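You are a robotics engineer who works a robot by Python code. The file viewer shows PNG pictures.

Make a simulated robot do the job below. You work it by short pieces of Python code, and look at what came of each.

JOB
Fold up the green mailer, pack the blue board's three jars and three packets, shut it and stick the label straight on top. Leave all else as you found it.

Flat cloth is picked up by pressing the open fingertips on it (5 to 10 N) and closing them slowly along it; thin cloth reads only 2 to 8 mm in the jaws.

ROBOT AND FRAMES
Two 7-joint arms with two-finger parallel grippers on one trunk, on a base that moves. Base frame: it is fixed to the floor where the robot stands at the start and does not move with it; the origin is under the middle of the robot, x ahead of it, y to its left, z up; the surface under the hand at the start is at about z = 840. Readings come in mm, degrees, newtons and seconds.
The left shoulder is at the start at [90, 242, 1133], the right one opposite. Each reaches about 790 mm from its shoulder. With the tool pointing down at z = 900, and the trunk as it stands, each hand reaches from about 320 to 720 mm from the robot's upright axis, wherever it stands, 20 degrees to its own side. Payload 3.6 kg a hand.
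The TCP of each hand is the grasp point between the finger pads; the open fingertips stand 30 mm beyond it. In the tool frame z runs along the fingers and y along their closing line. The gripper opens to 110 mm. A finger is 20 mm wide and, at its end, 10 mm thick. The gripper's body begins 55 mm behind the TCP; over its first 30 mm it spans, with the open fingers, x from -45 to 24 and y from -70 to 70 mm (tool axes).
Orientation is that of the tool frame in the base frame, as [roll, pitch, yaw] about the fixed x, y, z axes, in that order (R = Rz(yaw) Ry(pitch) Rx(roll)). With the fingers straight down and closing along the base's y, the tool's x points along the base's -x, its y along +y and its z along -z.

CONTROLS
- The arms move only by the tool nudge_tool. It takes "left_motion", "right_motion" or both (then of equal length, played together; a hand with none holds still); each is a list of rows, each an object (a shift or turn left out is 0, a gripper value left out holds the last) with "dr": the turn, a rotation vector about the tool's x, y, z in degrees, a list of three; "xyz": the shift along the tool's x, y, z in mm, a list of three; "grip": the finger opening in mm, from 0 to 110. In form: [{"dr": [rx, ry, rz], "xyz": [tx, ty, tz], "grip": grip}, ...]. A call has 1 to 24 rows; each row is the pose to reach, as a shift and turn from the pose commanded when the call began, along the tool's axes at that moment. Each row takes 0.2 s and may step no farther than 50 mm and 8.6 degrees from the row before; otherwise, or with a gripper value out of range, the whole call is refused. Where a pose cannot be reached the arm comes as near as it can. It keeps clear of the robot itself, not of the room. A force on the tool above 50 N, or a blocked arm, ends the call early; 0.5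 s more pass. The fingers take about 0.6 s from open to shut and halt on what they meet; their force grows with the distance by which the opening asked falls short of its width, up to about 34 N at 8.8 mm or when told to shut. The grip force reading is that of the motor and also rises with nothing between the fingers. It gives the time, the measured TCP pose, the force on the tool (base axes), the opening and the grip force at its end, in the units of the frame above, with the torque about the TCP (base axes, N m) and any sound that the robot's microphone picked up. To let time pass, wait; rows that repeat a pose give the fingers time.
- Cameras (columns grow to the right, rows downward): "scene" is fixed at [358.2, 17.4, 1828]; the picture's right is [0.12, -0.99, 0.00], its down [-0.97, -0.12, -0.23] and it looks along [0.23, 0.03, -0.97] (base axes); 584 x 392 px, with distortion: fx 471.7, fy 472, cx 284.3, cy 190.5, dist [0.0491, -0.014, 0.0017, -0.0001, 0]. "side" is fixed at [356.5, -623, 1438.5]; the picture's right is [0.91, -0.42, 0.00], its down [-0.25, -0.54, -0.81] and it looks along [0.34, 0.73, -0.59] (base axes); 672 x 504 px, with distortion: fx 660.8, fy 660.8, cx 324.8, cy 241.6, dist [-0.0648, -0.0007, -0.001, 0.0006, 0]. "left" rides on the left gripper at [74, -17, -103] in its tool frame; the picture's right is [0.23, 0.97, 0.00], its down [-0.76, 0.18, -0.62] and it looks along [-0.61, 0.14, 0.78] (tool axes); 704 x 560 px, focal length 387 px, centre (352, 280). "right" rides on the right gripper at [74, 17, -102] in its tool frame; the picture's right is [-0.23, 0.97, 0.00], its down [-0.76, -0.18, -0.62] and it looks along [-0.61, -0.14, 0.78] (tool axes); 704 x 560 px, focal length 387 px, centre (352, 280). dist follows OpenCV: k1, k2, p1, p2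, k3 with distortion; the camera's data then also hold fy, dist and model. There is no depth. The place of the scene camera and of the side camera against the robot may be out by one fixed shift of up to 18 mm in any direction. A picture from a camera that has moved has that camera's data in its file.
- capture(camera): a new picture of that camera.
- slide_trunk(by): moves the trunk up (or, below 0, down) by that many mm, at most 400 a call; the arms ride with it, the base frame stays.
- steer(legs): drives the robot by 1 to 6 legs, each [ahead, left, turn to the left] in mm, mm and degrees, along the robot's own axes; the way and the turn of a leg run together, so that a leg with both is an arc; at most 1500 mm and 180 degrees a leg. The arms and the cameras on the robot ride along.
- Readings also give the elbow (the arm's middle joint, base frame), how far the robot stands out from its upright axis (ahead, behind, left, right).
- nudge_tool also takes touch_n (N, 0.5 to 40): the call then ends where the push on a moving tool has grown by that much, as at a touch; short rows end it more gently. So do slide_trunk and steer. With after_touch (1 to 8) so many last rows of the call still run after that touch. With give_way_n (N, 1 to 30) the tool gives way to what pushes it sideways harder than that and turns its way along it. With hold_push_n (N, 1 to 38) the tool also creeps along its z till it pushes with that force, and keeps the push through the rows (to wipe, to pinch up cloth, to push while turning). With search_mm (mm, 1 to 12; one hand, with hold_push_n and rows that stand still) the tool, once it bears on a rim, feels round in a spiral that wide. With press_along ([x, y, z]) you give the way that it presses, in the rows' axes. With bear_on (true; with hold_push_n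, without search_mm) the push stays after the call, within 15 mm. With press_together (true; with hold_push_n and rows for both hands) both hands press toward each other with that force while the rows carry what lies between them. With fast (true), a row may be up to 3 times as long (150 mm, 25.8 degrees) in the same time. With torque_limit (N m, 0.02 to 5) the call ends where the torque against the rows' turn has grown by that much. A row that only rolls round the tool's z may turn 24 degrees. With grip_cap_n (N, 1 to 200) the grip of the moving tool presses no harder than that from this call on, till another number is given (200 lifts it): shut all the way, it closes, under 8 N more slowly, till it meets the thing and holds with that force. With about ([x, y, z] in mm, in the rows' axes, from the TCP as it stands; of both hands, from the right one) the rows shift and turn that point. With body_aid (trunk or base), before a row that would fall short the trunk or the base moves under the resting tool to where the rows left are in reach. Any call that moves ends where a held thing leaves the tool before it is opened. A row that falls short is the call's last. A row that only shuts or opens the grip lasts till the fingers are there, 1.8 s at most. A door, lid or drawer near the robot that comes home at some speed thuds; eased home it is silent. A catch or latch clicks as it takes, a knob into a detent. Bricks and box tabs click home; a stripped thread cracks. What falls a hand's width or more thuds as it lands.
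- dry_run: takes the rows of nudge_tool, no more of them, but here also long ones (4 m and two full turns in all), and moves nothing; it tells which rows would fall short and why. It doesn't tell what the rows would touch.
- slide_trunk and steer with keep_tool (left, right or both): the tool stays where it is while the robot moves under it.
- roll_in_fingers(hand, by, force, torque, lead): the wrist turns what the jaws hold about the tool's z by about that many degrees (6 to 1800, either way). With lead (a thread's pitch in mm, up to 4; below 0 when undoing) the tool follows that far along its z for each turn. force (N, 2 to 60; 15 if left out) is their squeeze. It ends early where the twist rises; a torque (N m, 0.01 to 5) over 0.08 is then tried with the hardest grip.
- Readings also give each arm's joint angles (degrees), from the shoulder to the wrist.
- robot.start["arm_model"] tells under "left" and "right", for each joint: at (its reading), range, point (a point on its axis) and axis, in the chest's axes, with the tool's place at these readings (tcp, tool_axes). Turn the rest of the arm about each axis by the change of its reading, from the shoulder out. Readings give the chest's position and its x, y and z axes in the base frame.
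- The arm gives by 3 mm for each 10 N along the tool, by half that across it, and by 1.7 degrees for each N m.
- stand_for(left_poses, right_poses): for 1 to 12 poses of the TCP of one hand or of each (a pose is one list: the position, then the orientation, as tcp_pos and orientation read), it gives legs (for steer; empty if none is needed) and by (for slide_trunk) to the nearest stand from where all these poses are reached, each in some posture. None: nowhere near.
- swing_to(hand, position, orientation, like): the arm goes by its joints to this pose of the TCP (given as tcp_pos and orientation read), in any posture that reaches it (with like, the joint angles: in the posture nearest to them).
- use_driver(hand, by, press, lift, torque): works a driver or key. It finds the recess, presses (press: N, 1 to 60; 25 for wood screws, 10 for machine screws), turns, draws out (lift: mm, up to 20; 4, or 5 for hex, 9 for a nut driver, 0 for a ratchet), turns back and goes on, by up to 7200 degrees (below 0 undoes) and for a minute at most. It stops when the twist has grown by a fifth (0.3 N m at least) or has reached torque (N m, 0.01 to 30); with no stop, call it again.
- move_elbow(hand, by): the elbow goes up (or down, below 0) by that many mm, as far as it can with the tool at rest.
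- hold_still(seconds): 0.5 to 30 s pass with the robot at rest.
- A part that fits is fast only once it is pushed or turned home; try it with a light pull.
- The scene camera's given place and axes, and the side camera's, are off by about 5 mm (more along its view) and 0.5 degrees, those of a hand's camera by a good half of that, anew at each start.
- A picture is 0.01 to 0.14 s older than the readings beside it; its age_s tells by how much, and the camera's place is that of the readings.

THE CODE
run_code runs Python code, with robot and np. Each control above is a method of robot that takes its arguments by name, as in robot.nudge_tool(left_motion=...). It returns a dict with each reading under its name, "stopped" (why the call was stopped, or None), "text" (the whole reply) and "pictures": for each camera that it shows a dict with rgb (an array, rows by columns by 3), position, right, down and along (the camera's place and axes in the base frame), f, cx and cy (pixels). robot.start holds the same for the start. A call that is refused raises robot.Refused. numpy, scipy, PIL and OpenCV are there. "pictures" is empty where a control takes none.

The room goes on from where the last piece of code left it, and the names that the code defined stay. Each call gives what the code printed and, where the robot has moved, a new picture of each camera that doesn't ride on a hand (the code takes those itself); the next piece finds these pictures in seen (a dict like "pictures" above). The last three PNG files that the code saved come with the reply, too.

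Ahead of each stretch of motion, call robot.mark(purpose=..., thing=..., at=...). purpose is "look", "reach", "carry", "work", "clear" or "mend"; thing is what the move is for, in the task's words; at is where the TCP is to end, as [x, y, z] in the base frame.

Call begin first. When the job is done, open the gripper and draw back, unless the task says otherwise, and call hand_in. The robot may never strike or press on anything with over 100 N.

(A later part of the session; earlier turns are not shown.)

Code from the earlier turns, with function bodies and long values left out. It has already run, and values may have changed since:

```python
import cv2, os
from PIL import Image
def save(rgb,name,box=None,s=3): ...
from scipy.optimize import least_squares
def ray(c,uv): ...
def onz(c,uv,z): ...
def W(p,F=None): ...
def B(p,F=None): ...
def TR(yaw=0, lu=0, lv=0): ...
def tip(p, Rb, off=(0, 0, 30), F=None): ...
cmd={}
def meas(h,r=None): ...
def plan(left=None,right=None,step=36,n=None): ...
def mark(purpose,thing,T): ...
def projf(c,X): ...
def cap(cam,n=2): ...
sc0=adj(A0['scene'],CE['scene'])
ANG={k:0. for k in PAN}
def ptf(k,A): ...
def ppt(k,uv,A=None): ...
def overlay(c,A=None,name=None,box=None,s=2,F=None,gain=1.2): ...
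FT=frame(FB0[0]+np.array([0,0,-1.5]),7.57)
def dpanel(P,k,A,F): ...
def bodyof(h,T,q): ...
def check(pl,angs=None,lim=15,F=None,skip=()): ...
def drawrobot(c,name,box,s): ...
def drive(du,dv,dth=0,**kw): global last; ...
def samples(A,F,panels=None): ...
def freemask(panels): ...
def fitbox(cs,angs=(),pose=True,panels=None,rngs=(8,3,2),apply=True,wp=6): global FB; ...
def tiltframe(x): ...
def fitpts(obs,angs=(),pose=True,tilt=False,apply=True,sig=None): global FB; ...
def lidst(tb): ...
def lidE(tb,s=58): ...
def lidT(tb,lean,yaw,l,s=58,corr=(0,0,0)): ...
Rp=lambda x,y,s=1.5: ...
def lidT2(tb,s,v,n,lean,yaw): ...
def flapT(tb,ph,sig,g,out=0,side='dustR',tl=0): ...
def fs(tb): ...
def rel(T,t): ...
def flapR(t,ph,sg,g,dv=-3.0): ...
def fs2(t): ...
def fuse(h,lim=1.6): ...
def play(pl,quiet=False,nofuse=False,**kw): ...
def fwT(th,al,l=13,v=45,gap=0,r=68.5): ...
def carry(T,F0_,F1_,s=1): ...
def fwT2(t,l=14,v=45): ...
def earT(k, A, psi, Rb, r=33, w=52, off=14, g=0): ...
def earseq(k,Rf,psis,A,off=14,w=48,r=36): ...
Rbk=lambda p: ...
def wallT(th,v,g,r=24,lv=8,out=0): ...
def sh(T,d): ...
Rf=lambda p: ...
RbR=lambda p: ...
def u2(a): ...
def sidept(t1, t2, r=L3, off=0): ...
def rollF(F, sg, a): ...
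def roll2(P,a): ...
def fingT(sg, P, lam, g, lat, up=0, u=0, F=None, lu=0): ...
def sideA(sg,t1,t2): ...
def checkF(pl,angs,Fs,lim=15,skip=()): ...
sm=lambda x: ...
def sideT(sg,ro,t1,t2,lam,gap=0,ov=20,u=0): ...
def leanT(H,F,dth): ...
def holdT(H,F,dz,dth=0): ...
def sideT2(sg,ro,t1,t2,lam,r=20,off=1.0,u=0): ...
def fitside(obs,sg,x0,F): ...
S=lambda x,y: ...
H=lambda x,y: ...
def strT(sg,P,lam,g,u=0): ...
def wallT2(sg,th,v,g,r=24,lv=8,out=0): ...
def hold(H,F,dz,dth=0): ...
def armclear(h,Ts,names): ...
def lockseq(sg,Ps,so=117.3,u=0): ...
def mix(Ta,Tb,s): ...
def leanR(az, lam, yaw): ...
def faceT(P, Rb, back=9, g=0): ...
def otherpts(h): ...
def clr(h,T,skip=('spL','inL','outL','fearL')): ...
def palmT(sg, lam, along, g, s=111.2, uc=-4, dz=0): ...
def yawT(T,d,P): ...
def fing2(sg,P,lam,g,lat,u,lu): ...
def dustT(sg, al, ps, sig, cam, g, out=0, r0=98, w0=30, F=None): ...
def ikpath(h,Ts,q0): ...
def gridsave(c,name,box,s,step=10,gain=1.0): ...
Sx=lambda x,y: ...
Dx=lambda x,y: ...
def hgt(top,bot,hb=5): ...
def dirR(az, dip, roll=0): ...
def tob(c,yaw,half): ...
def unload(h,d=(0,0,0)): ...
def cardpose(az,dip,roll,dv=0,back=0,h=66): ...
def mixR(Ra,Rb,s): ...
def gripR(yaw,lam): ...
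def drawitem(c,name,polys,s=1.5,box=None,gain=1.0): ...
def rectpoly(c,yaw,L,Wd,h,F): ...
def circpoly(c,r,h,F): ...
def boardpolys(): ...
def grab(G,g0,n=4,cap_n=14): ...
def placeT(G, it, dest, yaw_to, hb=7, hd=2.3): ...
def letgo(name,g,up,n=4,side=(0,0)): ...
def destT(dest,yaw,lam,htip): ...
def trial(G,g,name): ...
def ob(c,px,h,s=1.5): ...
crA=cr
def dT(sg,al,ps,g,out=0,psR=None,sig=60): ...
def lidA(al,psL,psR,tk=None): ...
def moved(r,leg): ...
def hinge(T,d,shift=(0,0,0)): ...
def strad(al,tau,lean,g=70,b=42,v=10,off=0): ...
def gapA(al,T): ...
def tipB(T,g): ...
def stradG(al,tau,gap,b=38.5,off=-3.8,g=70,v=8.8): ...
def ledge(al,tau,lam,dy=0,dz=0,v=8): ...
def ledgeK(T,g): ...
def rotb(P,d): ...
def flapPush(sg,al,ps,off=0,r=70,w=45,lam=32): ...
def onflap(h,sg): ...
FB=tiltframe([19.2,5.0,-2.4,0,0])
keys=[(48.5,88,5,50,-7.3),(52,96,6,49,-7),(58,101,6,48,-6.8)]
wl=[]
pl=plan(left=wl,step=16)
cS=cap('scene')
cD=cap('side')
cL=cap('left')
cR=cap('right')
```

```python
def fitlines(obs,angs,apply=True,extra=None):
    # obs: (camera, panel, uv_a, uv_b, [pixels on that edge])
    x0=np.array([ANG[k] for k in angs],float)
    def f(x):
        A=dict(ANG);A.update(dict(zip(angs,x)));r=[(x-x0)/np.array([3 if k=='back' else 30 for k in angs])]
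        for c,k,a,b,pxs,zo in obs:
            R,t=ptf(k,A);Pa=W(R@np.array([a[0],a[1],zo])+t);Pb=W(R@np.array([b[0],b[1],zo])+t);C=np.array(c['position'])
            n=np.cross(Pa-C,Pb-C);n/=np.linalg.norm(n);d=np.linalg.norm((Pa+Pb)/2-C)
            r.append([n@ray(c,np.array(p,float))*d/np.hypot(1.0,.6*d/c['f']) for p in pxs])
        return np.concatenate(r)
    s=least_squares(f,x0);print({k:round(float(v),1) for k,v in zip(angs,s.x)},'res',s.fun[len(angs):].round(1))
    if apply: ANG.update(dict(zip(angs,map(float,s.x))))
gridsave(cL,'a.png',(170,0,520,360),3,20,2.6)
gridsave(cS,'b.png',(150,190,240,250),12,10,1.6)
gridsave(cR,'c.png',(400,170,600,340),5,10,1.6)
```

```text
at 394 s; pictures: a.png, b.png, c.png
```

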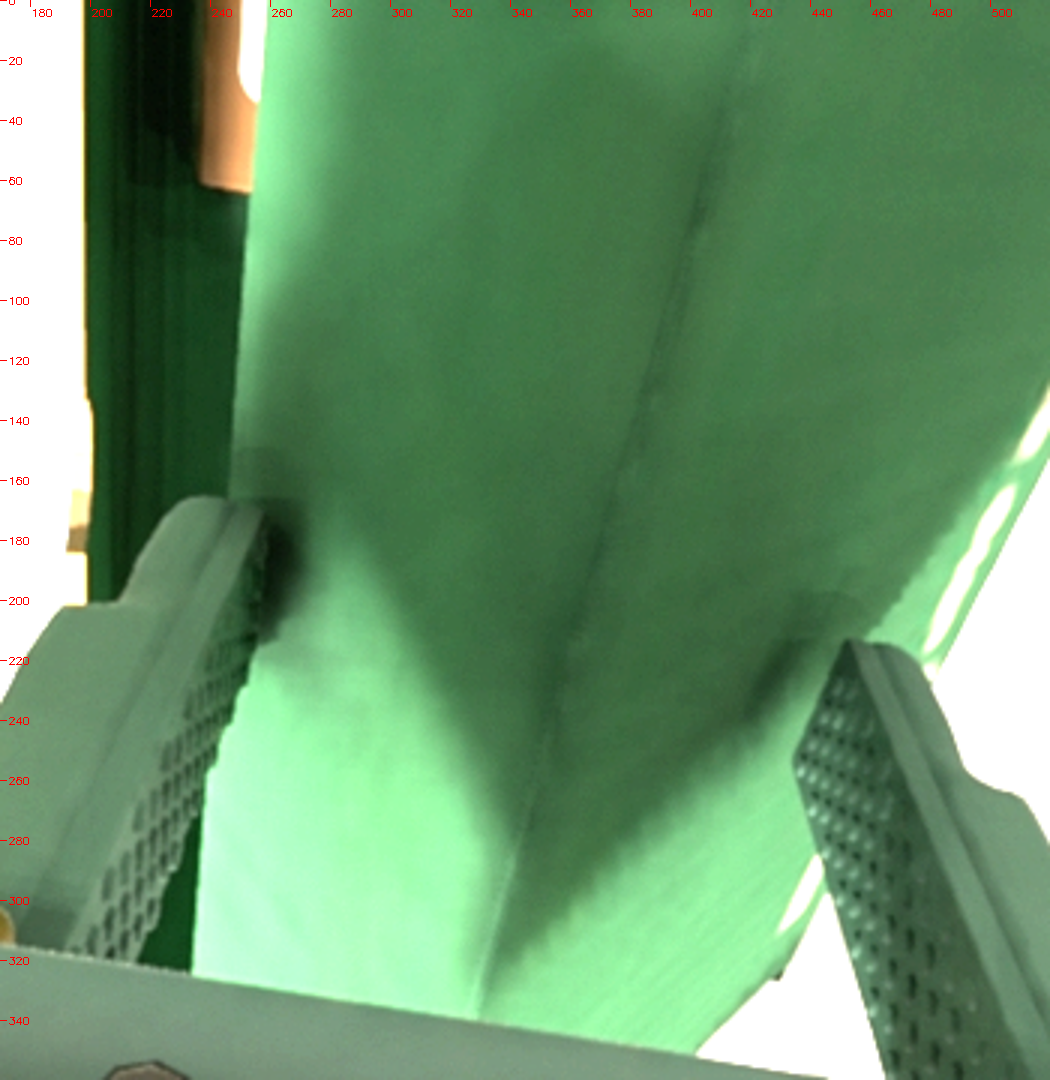

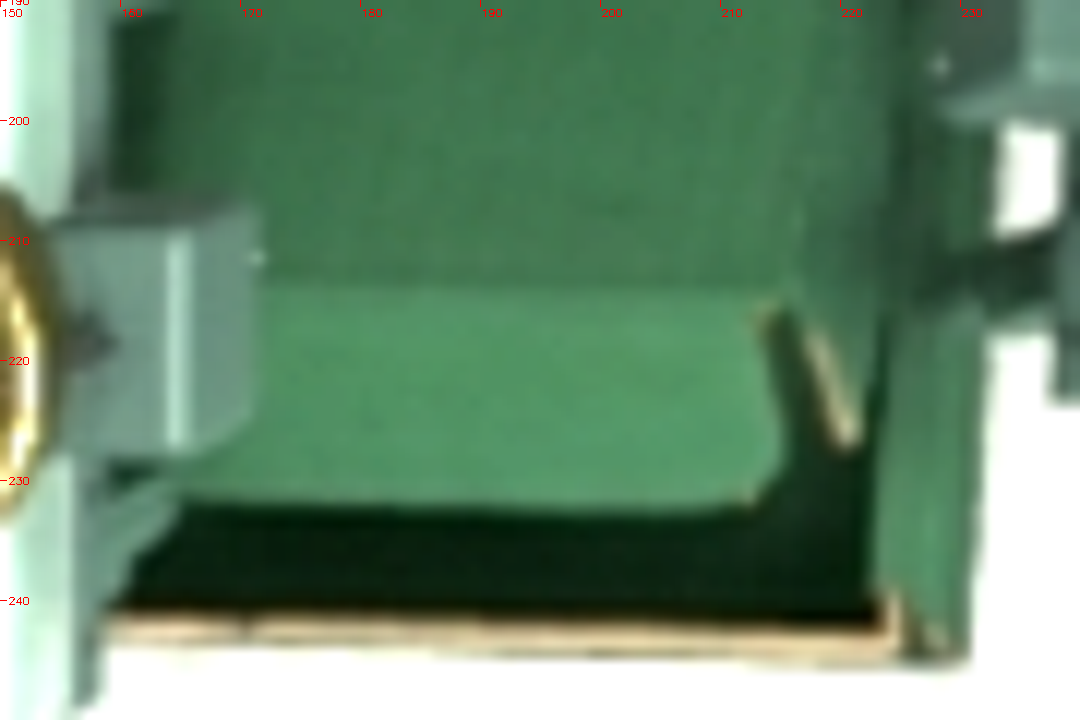

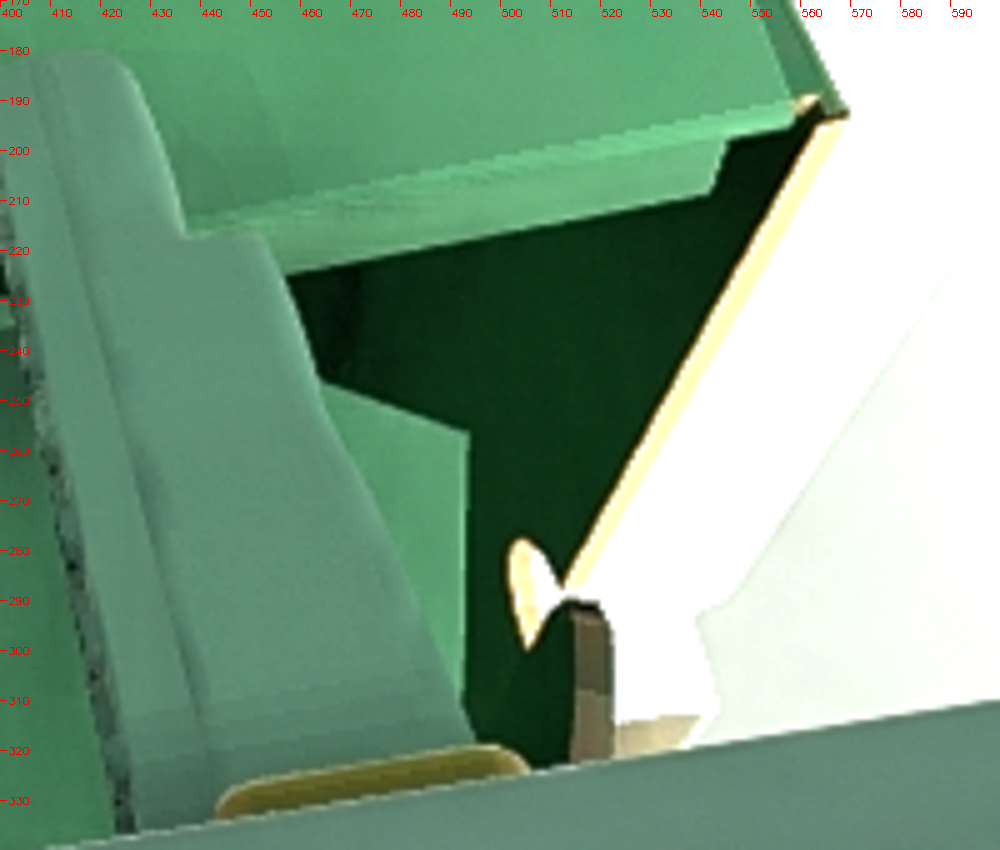

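```python
obs=[(cL,'tuck',(349,-81),(349,81),[(258.5,2),(252,80),(246.3,160),(234,322)],-1.2),(cL,'tuck',(287.5,-81),(287.5,81),[(403,70),(376,160),(330,336)],-1.2),
(cS,'tuck',(349,-81),(349,0),[(170,232.0),(200,232.8)],-1.2),(cS,'tuck',(287.5,-81),(287.5,0),[(175,213.3),(205,214)],-1.2),(cS,'back',(142,-81),(142,81),[(130,160.5),(210,163)],-1.2),
(cR,'tuck',(287.5,-100.3),(330,-100.3),[(518,320),(518.5,310)],0)]
fitlines(obs,('lid','tuck','back'))
al=ANG['lid']+ANG['back']-90;print(al,tipB((*meas('left'),70),70),tipB((*cmd['left'],70),70),gapA(al,(*meas('left'),70)),gapA(al,(*cmd['left'],70)),ppt('tuck',(349,0)))
fitpts([(cR,'dustR',(259.2,-163.6),(493.5,256.5)),(cS,'dustR',(259.2,-163.6),(220.7,227))],angs=('lid','dustR'),pose=False,apply=False)
# fingertip relative to the tuck edge in the hand camera
Tm=meas('left');Rb=FB[1].T@Tm[1];y=Tm[1][:,1]*np.sign(-Rb[0,1]);print(projf(cL,Tm[0]+Tm[1][:,2]*30+y*35+Tm[1][:,0]*10))
for b in (45,50,55,61.5): R,t=ptf('tuck',ANG);print(b,projf(cL,W(R@np.array([287.5+b,20,-1.2])+t)))
```

```text
{'lid': 61.4, 'tuck': 104.4, 'back': 83.4} res [ 0.6  0.3  0.2 -0.4 -0.  -0.4  0.7 -1.7 -1.8  0.4  0.5 -0.5 -1.  -0.8 -1. ]
54.82587743666869 (array([-56.6,   9.8, 102.8]), 'b', np.float64(53.4), 'off', np.float64(-1.1)) (array([-55.3,   9. ,  99.3]), 'b', np.float64(56.2), 'off', np.float64(-3.5)) (np.float64(2.6), np.float64(89.7)) (np.float64(0.6), np.float64(86.8)) [-59.4   0.   95.2]
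pose [19.2  5.  -2.4  0.  -0. ] {'lid': 62.4, 'dustR': 93.6} res [-1.   0.1  0.4 -0.5]
[[259.6 169.9]]
45 [[268.6 180.9]]
50 [[261.4 174. ]]
55 [[254.5 167.4]]
61.5 [[245.9 159.2]]
at 394 s; pictures: none, as the robot has not moved
```

```python
keys=[(60,102.5,-0.8,53,-3.6),(66,100.5,-1.5,48,-3.7),(71,98.5,-1.5,41,-3.7)]
wl=[]
for al,ta,gp,b,off in keys:
    T,l=stradG(al,ta,gp,b,off,70,9);wl.append(T);A=dict(ANG);A.update(lidA(al,89,89,ta));print(al,ta,round(l,1),tipB(T,70)[0],gapA(al,T),ppt('tuck',(349,0),A))
check({'left':wl},[lidA(k[0],89,89,k[1]) for k in keys])
pl=plan(left=wl,step=12);print(len(pl['left']))
mark('work','put the tuck flap inside the front wall',wl[-1])
play(pl,nofuse=True)
cS=cap('scene');cD=cap('side');cL=cap('left');cR=cap('right')
ANG.update(lidA(71,89,89,98.5))
overlay(cS,name='b.png',box=(90,140,280,260),s=6,gain=1.5)
Image.fromarray(np.hstack([overlay(cL,s=1.2,gain=1.8),overlay(cR,s=1.2,gain=1.6)])).save('c.png')
print(tipB((*meas('left'),70),70))
```

```text
60 102.5 17.5 [-58.3   9.   90.3] (np.float64(-0.8), np.float64(84.4)) [-63.1   0.   82.9]
66 100.5 17.6 [-60.3   9.   80.8] (np.float64(-1.5), np.float64(81.9)) [-65.9   0.   68.2]
71 98.5 15.7 [-61.2   9.   75.4] (np.float64(-1.5), np.float64(79.4)) [-67.4   0.   55.7]
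CHECK n=3: left/f+/lid -0@2; left/f-/tuck 0@2; right/f+/fearR 1@0; right/f+/dustR 2@0; right/f+/outR 0@0; right/f+/spR 1@0; right/f+/inR 1@0; right/f-/lid 9@2; right/f-/bearR -0@0; right/f-/dustR 2@0; right/f-/outR 0@0; right/f-/spR 1@0; right/f-/inR 1@0; left/f-/front 5@2 {'left': [117, 14, -108, 92, 114, -85, 10]}
3
t 395.5 stopped: None
   left tip [-28.7   9.9  89.5] z [0.28, -0.0, -0.96] F [-5.1  1.3  6.1] w 70.5 gf 2.5 q [118, 14, -108, 93, 114, -85, 11] dcmd [-1.3  0.9  4.5]
   right tip [   2.4 -116.1   65. ] z [0.0, 0.49, -0.87] F [ 2.4 -2.4 19.3] w 39.7 gf 0.1 q [101, 37, -95, 84, 132, -75, -25] dcmd [-0.  -1.   5.2]
   >> left joints allow a turn about the tool's z of: [190.0, -190.0] | stops so far: 1, the hardest at 76 N
(array([-62.3,   9.9,  79.8]), 'b', np.float64(36.9), 'off', np.float64(-1.9))
at 395 s; pictures: scene, side, b.png, c.png
```

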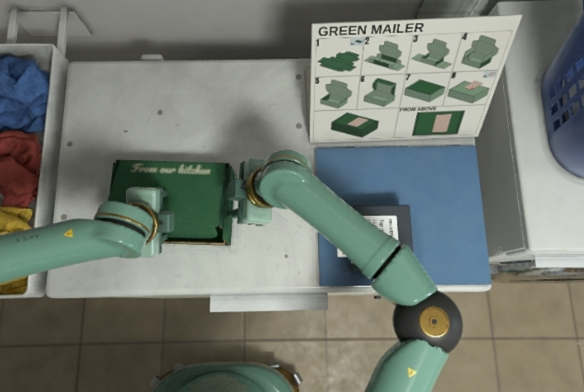

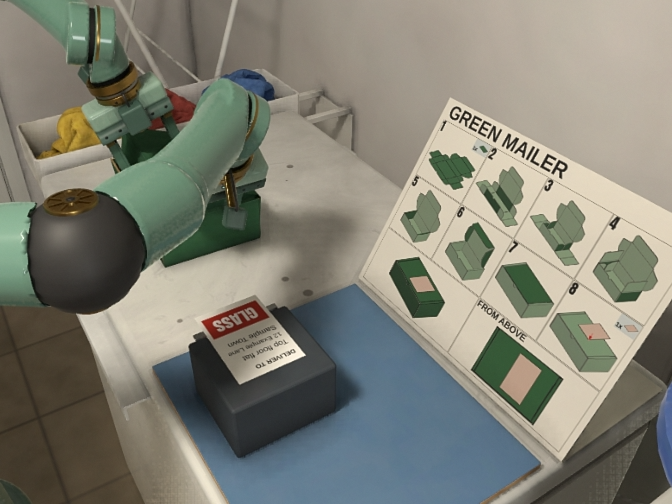

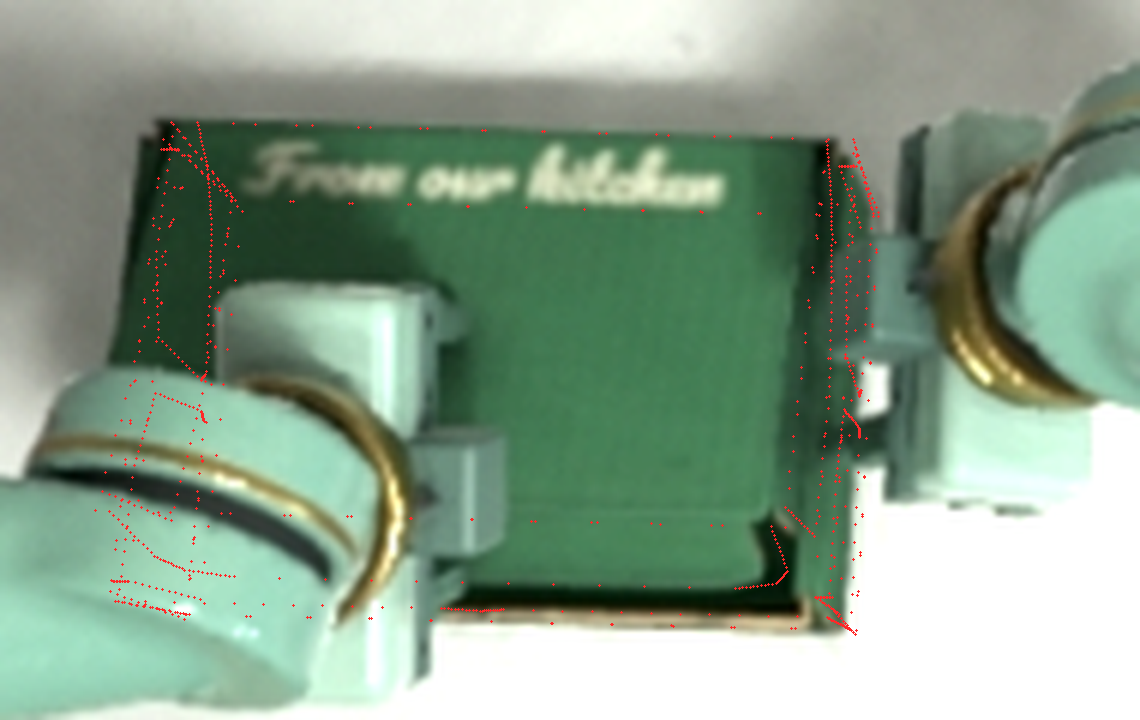

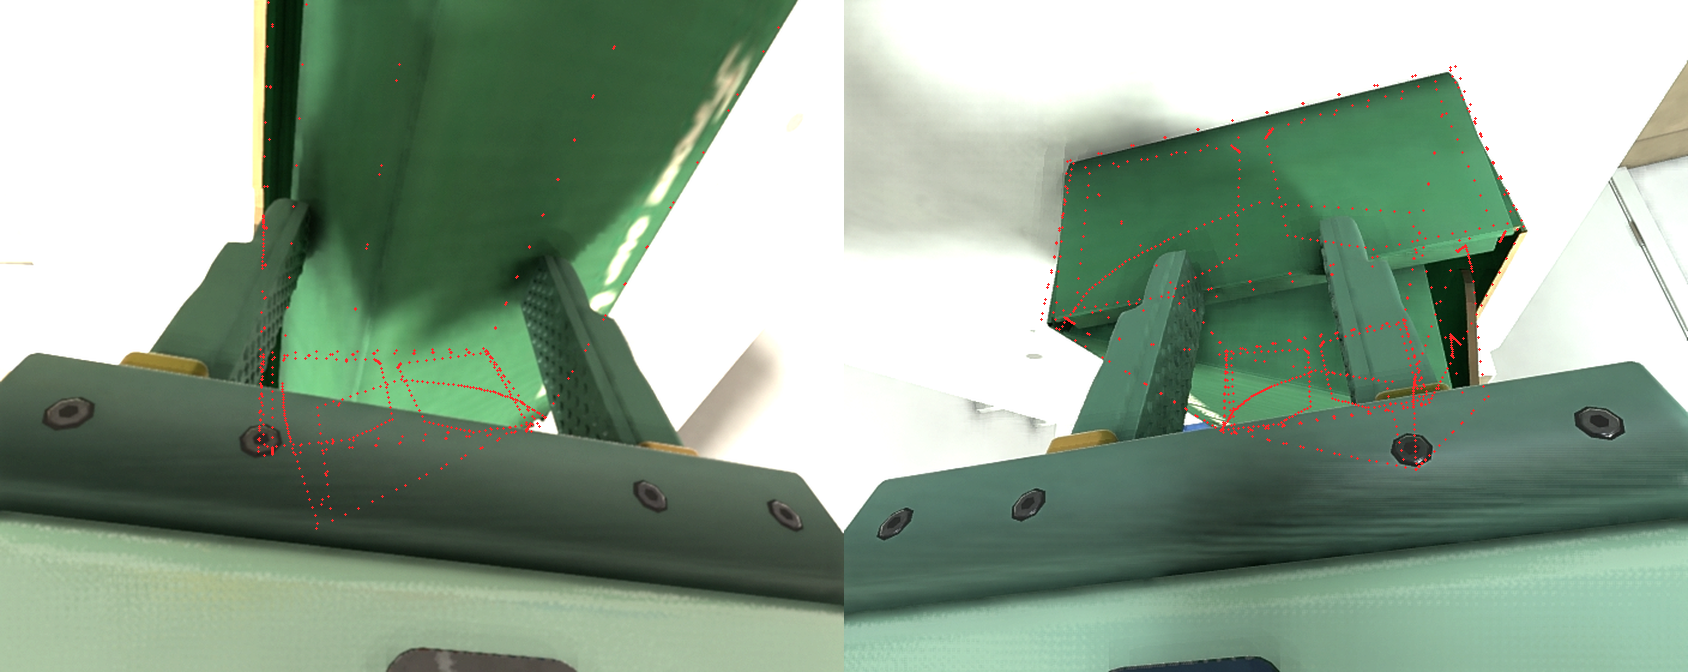

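```python
def lidT(al,r,lean,g,gap=-2,v=9):
    A=dict(ANG);A.update(lid=90+al-ANG['back']);Rl,t=ptf('lid',A);n=-Rl[:,2];Rb=TR(-90,-lean,0);y=Rb[:,1]*np.sign(Rb[0,1]);z=Rb[:,2]
    pen=max(-(a*y+c*z)@n for a,c in((0,0),(7,0),(10,-3)))
    P=Rl@np.array([142+r,v,-1.2])+t+n*(gap+pen);return (*tip(P-y*g/2,Rb),g)
keys=[(75,97,80,10.5,70),(79,93,81,4.5,71),(84,88,82,-2,74),(88,84,82,-5,76),(91,80,82,-5,76)]
wl=[lidT(al,r,l,g) for al,ta,r,l,g in keys]
for k,T in zip(keys,wl):
    A0=dict(ANG);ANG.update(lidA(k[0],89,89,k[1]));print(k,tipB(T,k[4]),gapA(k[0],T),ppt('tuck',(349,0)).round(1),ppt('tuck',(287.5,0)).round(1));ANG.update(A0)
check({'left':wl},[lidA(k[0],89,89,k[1]) for k in keys])
ANG.update(lidA(67,89,89,100))
gridsave(cR,'c.png',(400,170,600,340),5,10,1.8)
overlay(cR,name='b.png',box=(400,170,600,340),s=5,gain=1.8)
```

```text
(75, 97, 80, 10.5, 70) (array([-64.9,   9. ,  76. ]), 'b', np.float64(31.0), 'off', np.float64(0.3)) (np.float64(-2.0), np.float64(80.0)) [-67.7   0.   45.6] [-59.2   0.  106.5]
(79, 93, 81, 4.5, 71) (array([-69.1,   9. ,  77.9]), 'b', np.float64(19.5), 'off', np.float64(3.7)) (np.float64(-2.0), np.float64(81.0)) [-70.    0.   35.7] [-61.5   0.   96.6]
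(84, 88, 82, -2, 74) (array([-74.2,   9. ,  79.2]), 'b', np.float64(6.3), 'off', np.float64(8.9)) (np.float64(-2.0), np.float64(82.0)) [-71.9   0.   23.2] [-63.3   0.   84.1]
(88, 84, 82, -5, 76) (array([-76.3,   9. ,  77.9]), 'b', np.float64(-2.2), 'off', np.float64(11.5)) (np.float64(-2.0), np.float64(75.0)) [-72.6   0.   13. ] [-64.    0.   73.9]
(91, 80, 82, -5, 76) (array([-76.3,   9. ,  74. ]), 'b', np.float64(-5.7), 'off', np.float64(12.1)) (np.float64(-2.0), np.float64(75.0)) [-73.7   0.    5.6] [-64.1   0.   66.3]
CHECK n=5: left/f+/lid -1@2; left/f-/front 4@0; left/f-/lid 10@1; left/f-/tuck 2@0; right/f+/lid 3@3; right/f+/fearR 0@0; right/f+/dustR 2@0; right/f+/outR 0@0; right/f+/spR 1@0; right/f+/inR 1@0; right/f-/lid 2@3; right/f-/bearR -1@0; right/f-/dustR 2@0; right/f-/outR 1@0; right/f-/spR 1@0; right/f-/inR 1@0 {'left': [111, 8, -105, 71, 139, -100, -2]}
at 395 s; pictures: c.png, b.png
```

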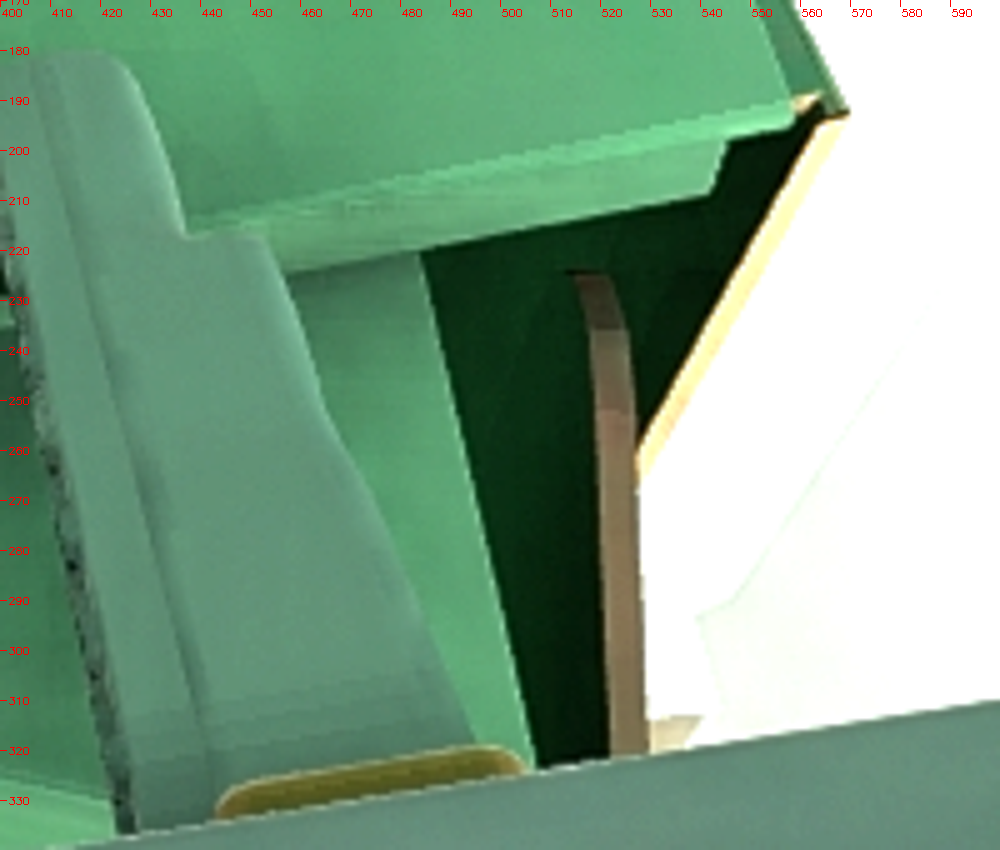

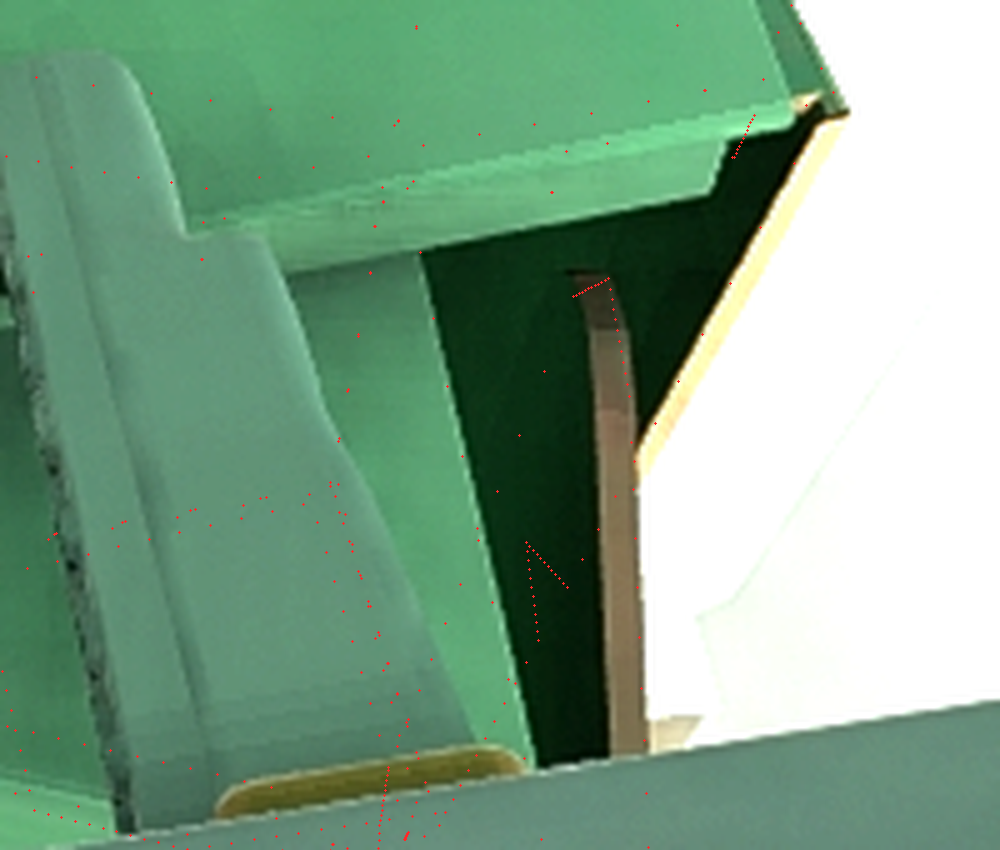

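```python
keys=[(75,97,80,12,70,-3.5),(79,93,81,6.5,71,-4.5),(84,88,82,-1,74,-4.5),(88,84,82,-5,76,-4.5),(89.5,80,82,-6,76,-4.5)]
wl=[lidT(al,r,l,g,gp) for al,ta,r,l,g,gp in keys]
for k,T in zip(keys,wl):
    A0=dict(ANG);ANG.update(lidA(k[0],89,89,k[1]));print(k,tipB(T,k[4]));ANG.update(A0)
pl=plan(left=wl,step=20);print(len(pl['left']))
mark('work','press the lid shut',wl[-1])
play(pl,nofuse=True)
cS=cap('scene');cD=cap('side');cL=cap('left');cR=cap('right')
ANG.update(lidA(89,89,89,80))
overlay(cS,name='b.png',box=(90,140,280,260),s=6,gain=1.5)
Image.fromarray(np.hstack([overlay(cL,s=1.2,gain=1.5),overlay(cR,s=1.2,gain=1.6)])).save('c.png')
print(gapA(89,(*meas('left'),76)))
```

```text
(75, 97, 80, 12, 70, -3.5) (array([-65. ,   9. ,  72.8]), 'b', np.float64(34.2), 'off', np.float64(-0.2))
(79, 93, 81, 6.5, 71, -4.5) (array([-69.3,   9. ,  73. ]), 'b', np.float64(24.4), 'off', np.float64(3.3))
(84, 88, 82, -1, 74, -4.5) (array([-74.5,   9. ,  75.4]), 'b', np.float64(10.1), 'off', np.float64(8.7))
(88, 84, 82, -5, 76, -4.5) (array([-76.4,   9. ,  75.4]), 'b', np.float64(0.3), 'off', np.float64(11.2))
(89.5, 80, 82, -6, 76, -4.5) (array([-76.2,   9. ,  74.9]), 'b', np.float64(-2.5), 'off', np.float64(11.6))
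8
t 397.7 stopped: None
   left tip [-39.2   8.2  74. ] z [-0.09, -0.0, -1.0] F [-1.3 -0.3  3.8] w 76.3 gf 0.1 q [112, 8, -106, 71, 140, -100, -2] dcmd [-1.1 -0.7  3.2]
   right tip [   2.5 -116.    65. ] z [0.01, 0.49, -0.87] F [ 0.2 -1.2 20.6] w 39.7 gf 0.0 q [101, 37, -95, 84, 132, -74, -25] dcmd [-0.  -1.   5.1]
   >> left joints allow a turn about the tool's z of: [210.0, -190.0] | stops so far: 1, the hardest at 76 N
(np.float64(-1.5), np.float64(75.8))
at 398 s; pictures: scene, side, b.png, c.png
```

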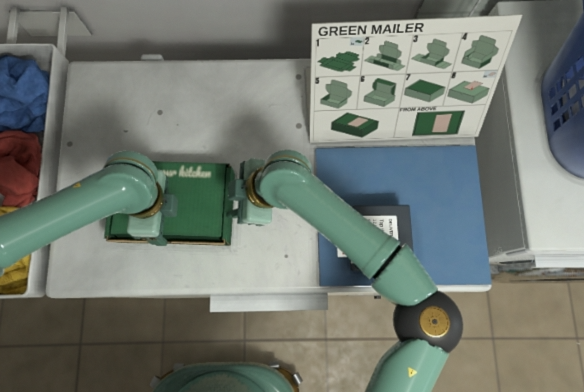

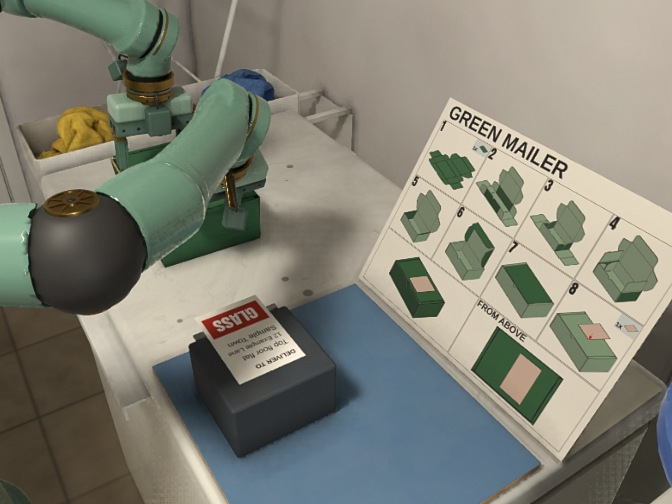

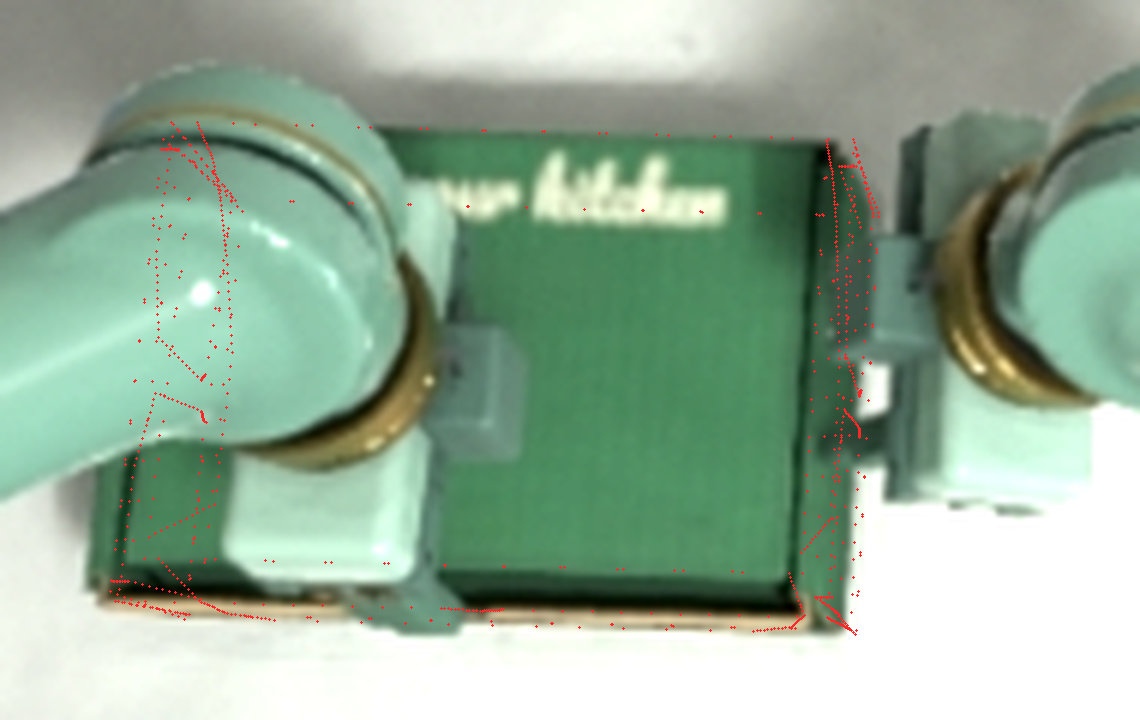

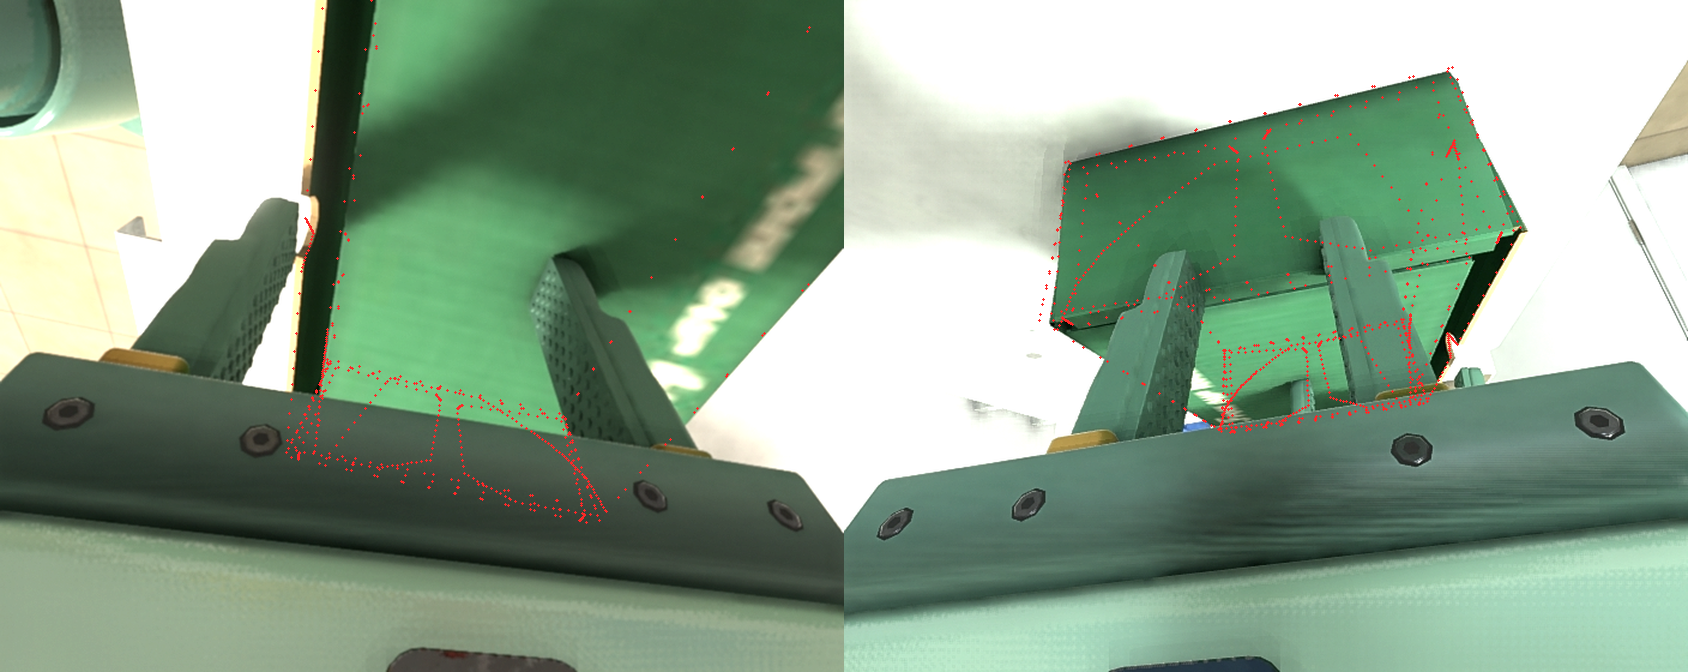

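```python
print(type(crA), crA['rgb'].shape if isinstance(crA,dict) else getattr(crA,'shape',None))
save(crA['rgb'],'a.png',None,1.8)
gridsave(cD,'b.png',(440,280,660,440),5,10,1.0)
gridsave(cD,'c.png',(170,280,370,470),6,10,1.3)
```

```text
<class 'dict'> (560, 704, 3)
at 398 s; pictures: a.png, b.png, c.png
```

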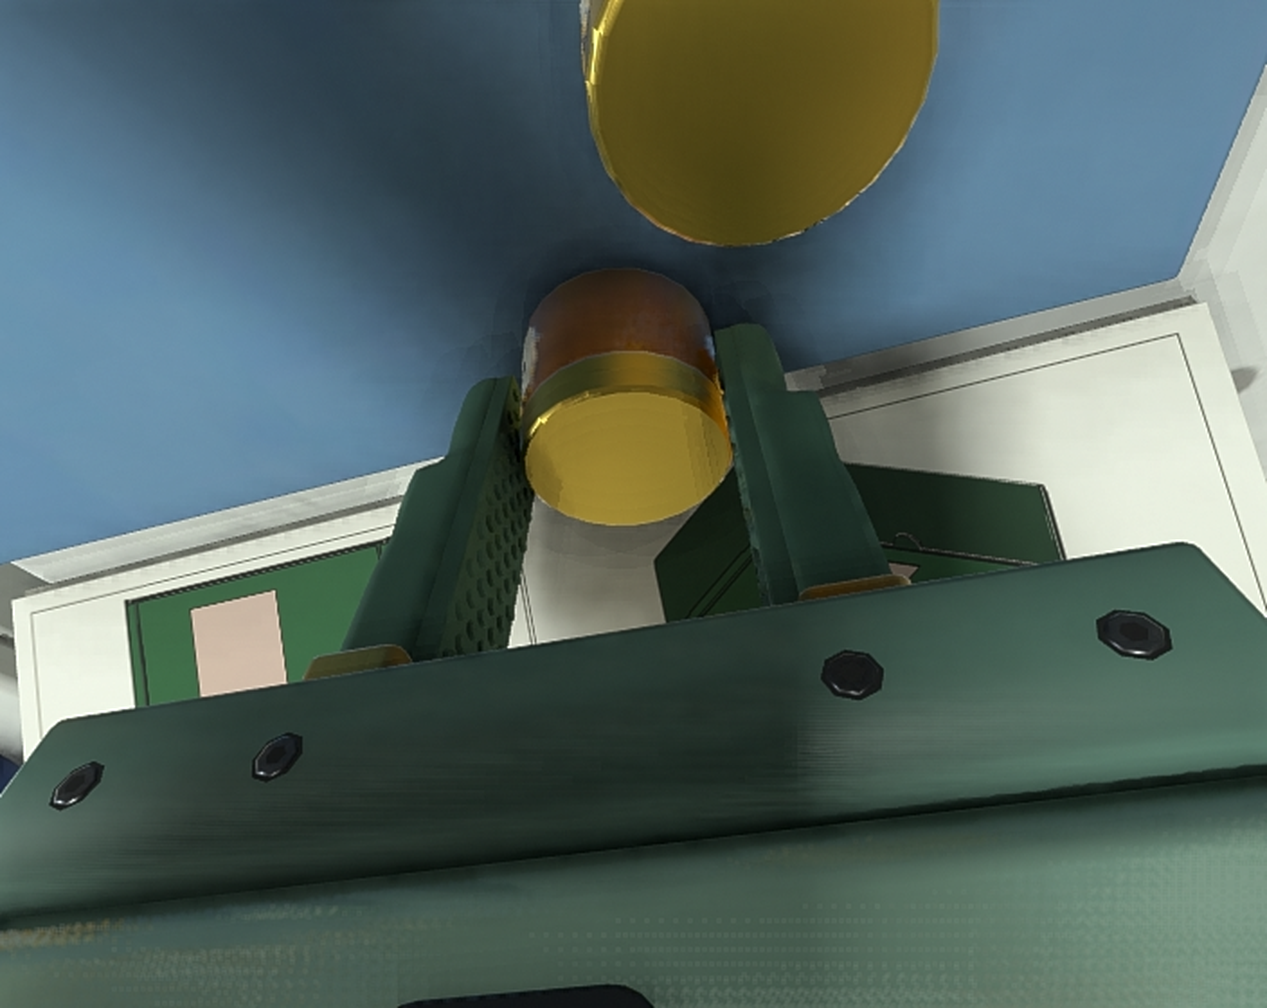

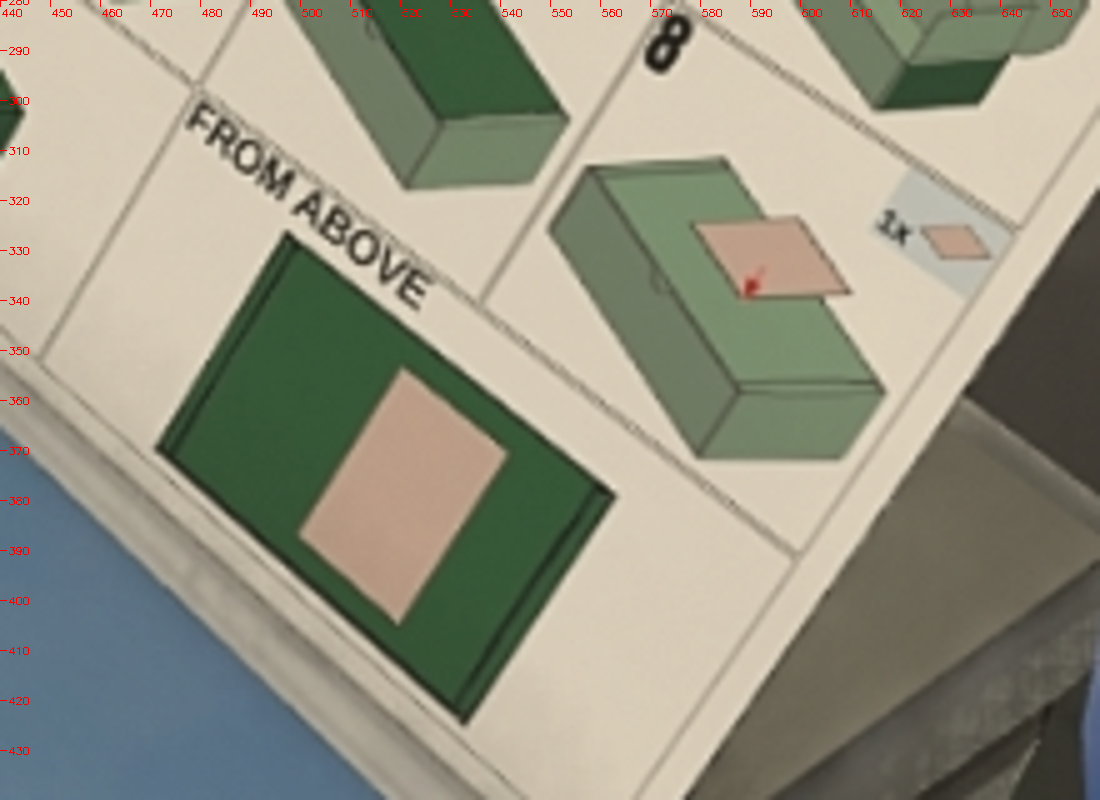

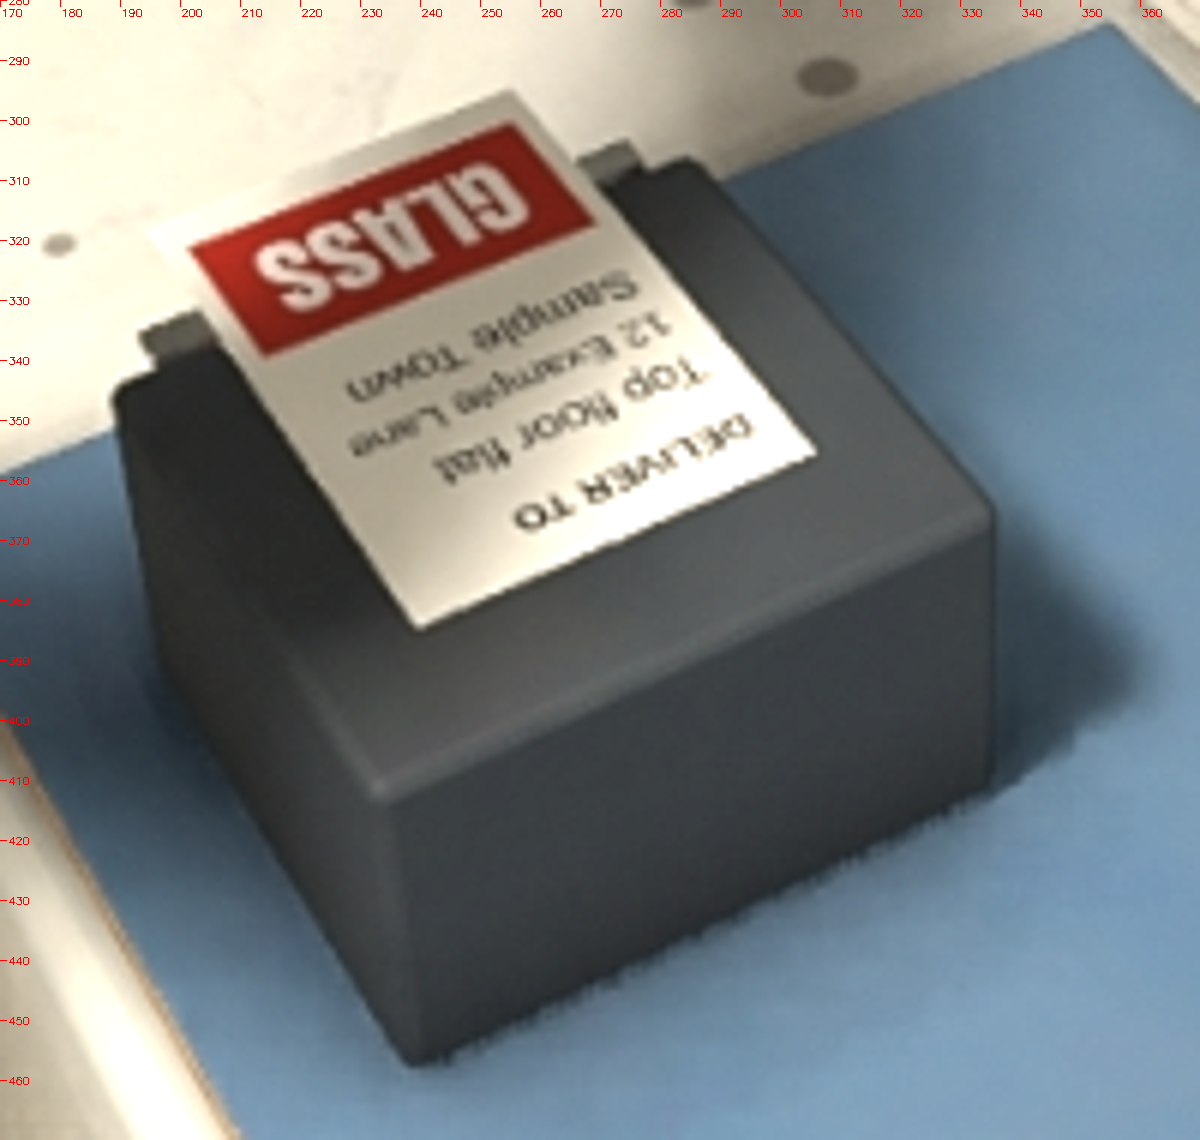

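```python
src=np.float32([[287,230],[616,496],[465,725],[155,448]]);dst=np.float32([[74.7,115.7],[74.7,-115.7],[-74.7,-115.7],[-74.7,115.7]])
H=cv2.getPerspectiveTransform(src,dst);q=cv2.perspectiveTransform(np.float32([[[402,365],[508,453],[398,627],[298,534]]]),H)[0];print(q,q.mean(0))
for nm,px,h in[('label far-right',(255,294.7),88),('label GLASS left',(194.5,317.5),88),('top l',(239.7,385),88),('top r',(306.3,355.5),88),('bar a',(192.7,334.7),87),('bar b',(274.5,303),87),('bar c',(277.5,307),87),('bar d',(196,340),87),('stand a',(188.5,345),86),('stand b',(285,306),86),('stand c',(336,365),86),('stand d',(233,414),86),('foot',(239,458),5),('foot2',(336,411),5)]:
    print(nm,B(onz(cD,np.array(px),FT[0][2]+h),FT).round(1))
gridsave(sc0,'a.png',(310,190,430,290),9,10,1.2)
gridsave(cS,'b.png',(310,190,430,290),9,10,1.2)
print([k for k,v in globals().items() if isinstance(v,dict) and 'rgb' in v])
```

```text
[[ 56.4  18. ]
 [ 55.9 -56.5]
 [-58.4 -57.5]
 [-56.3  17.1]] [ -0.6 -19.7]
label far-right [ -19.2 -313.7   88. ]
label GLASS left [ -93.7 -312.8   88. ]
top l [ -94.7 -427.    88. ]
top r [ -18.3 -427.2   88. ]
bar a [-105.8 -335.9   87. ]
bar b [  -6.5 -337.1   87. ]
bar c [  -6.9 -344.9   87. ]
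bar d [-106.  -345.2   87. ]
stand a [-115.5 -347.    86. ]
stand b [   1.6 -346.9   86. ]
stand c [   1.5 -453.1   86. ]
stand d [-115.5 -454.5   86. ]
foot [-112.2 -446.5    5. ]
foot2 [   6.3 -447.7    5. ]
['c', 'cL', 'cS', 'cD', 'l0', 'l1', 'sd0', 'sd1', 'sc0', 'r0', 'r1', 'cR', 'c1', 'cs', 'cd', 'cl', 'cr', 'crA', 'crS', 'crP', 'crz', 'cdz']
at 398 s; pictures: a.png, b.png
```

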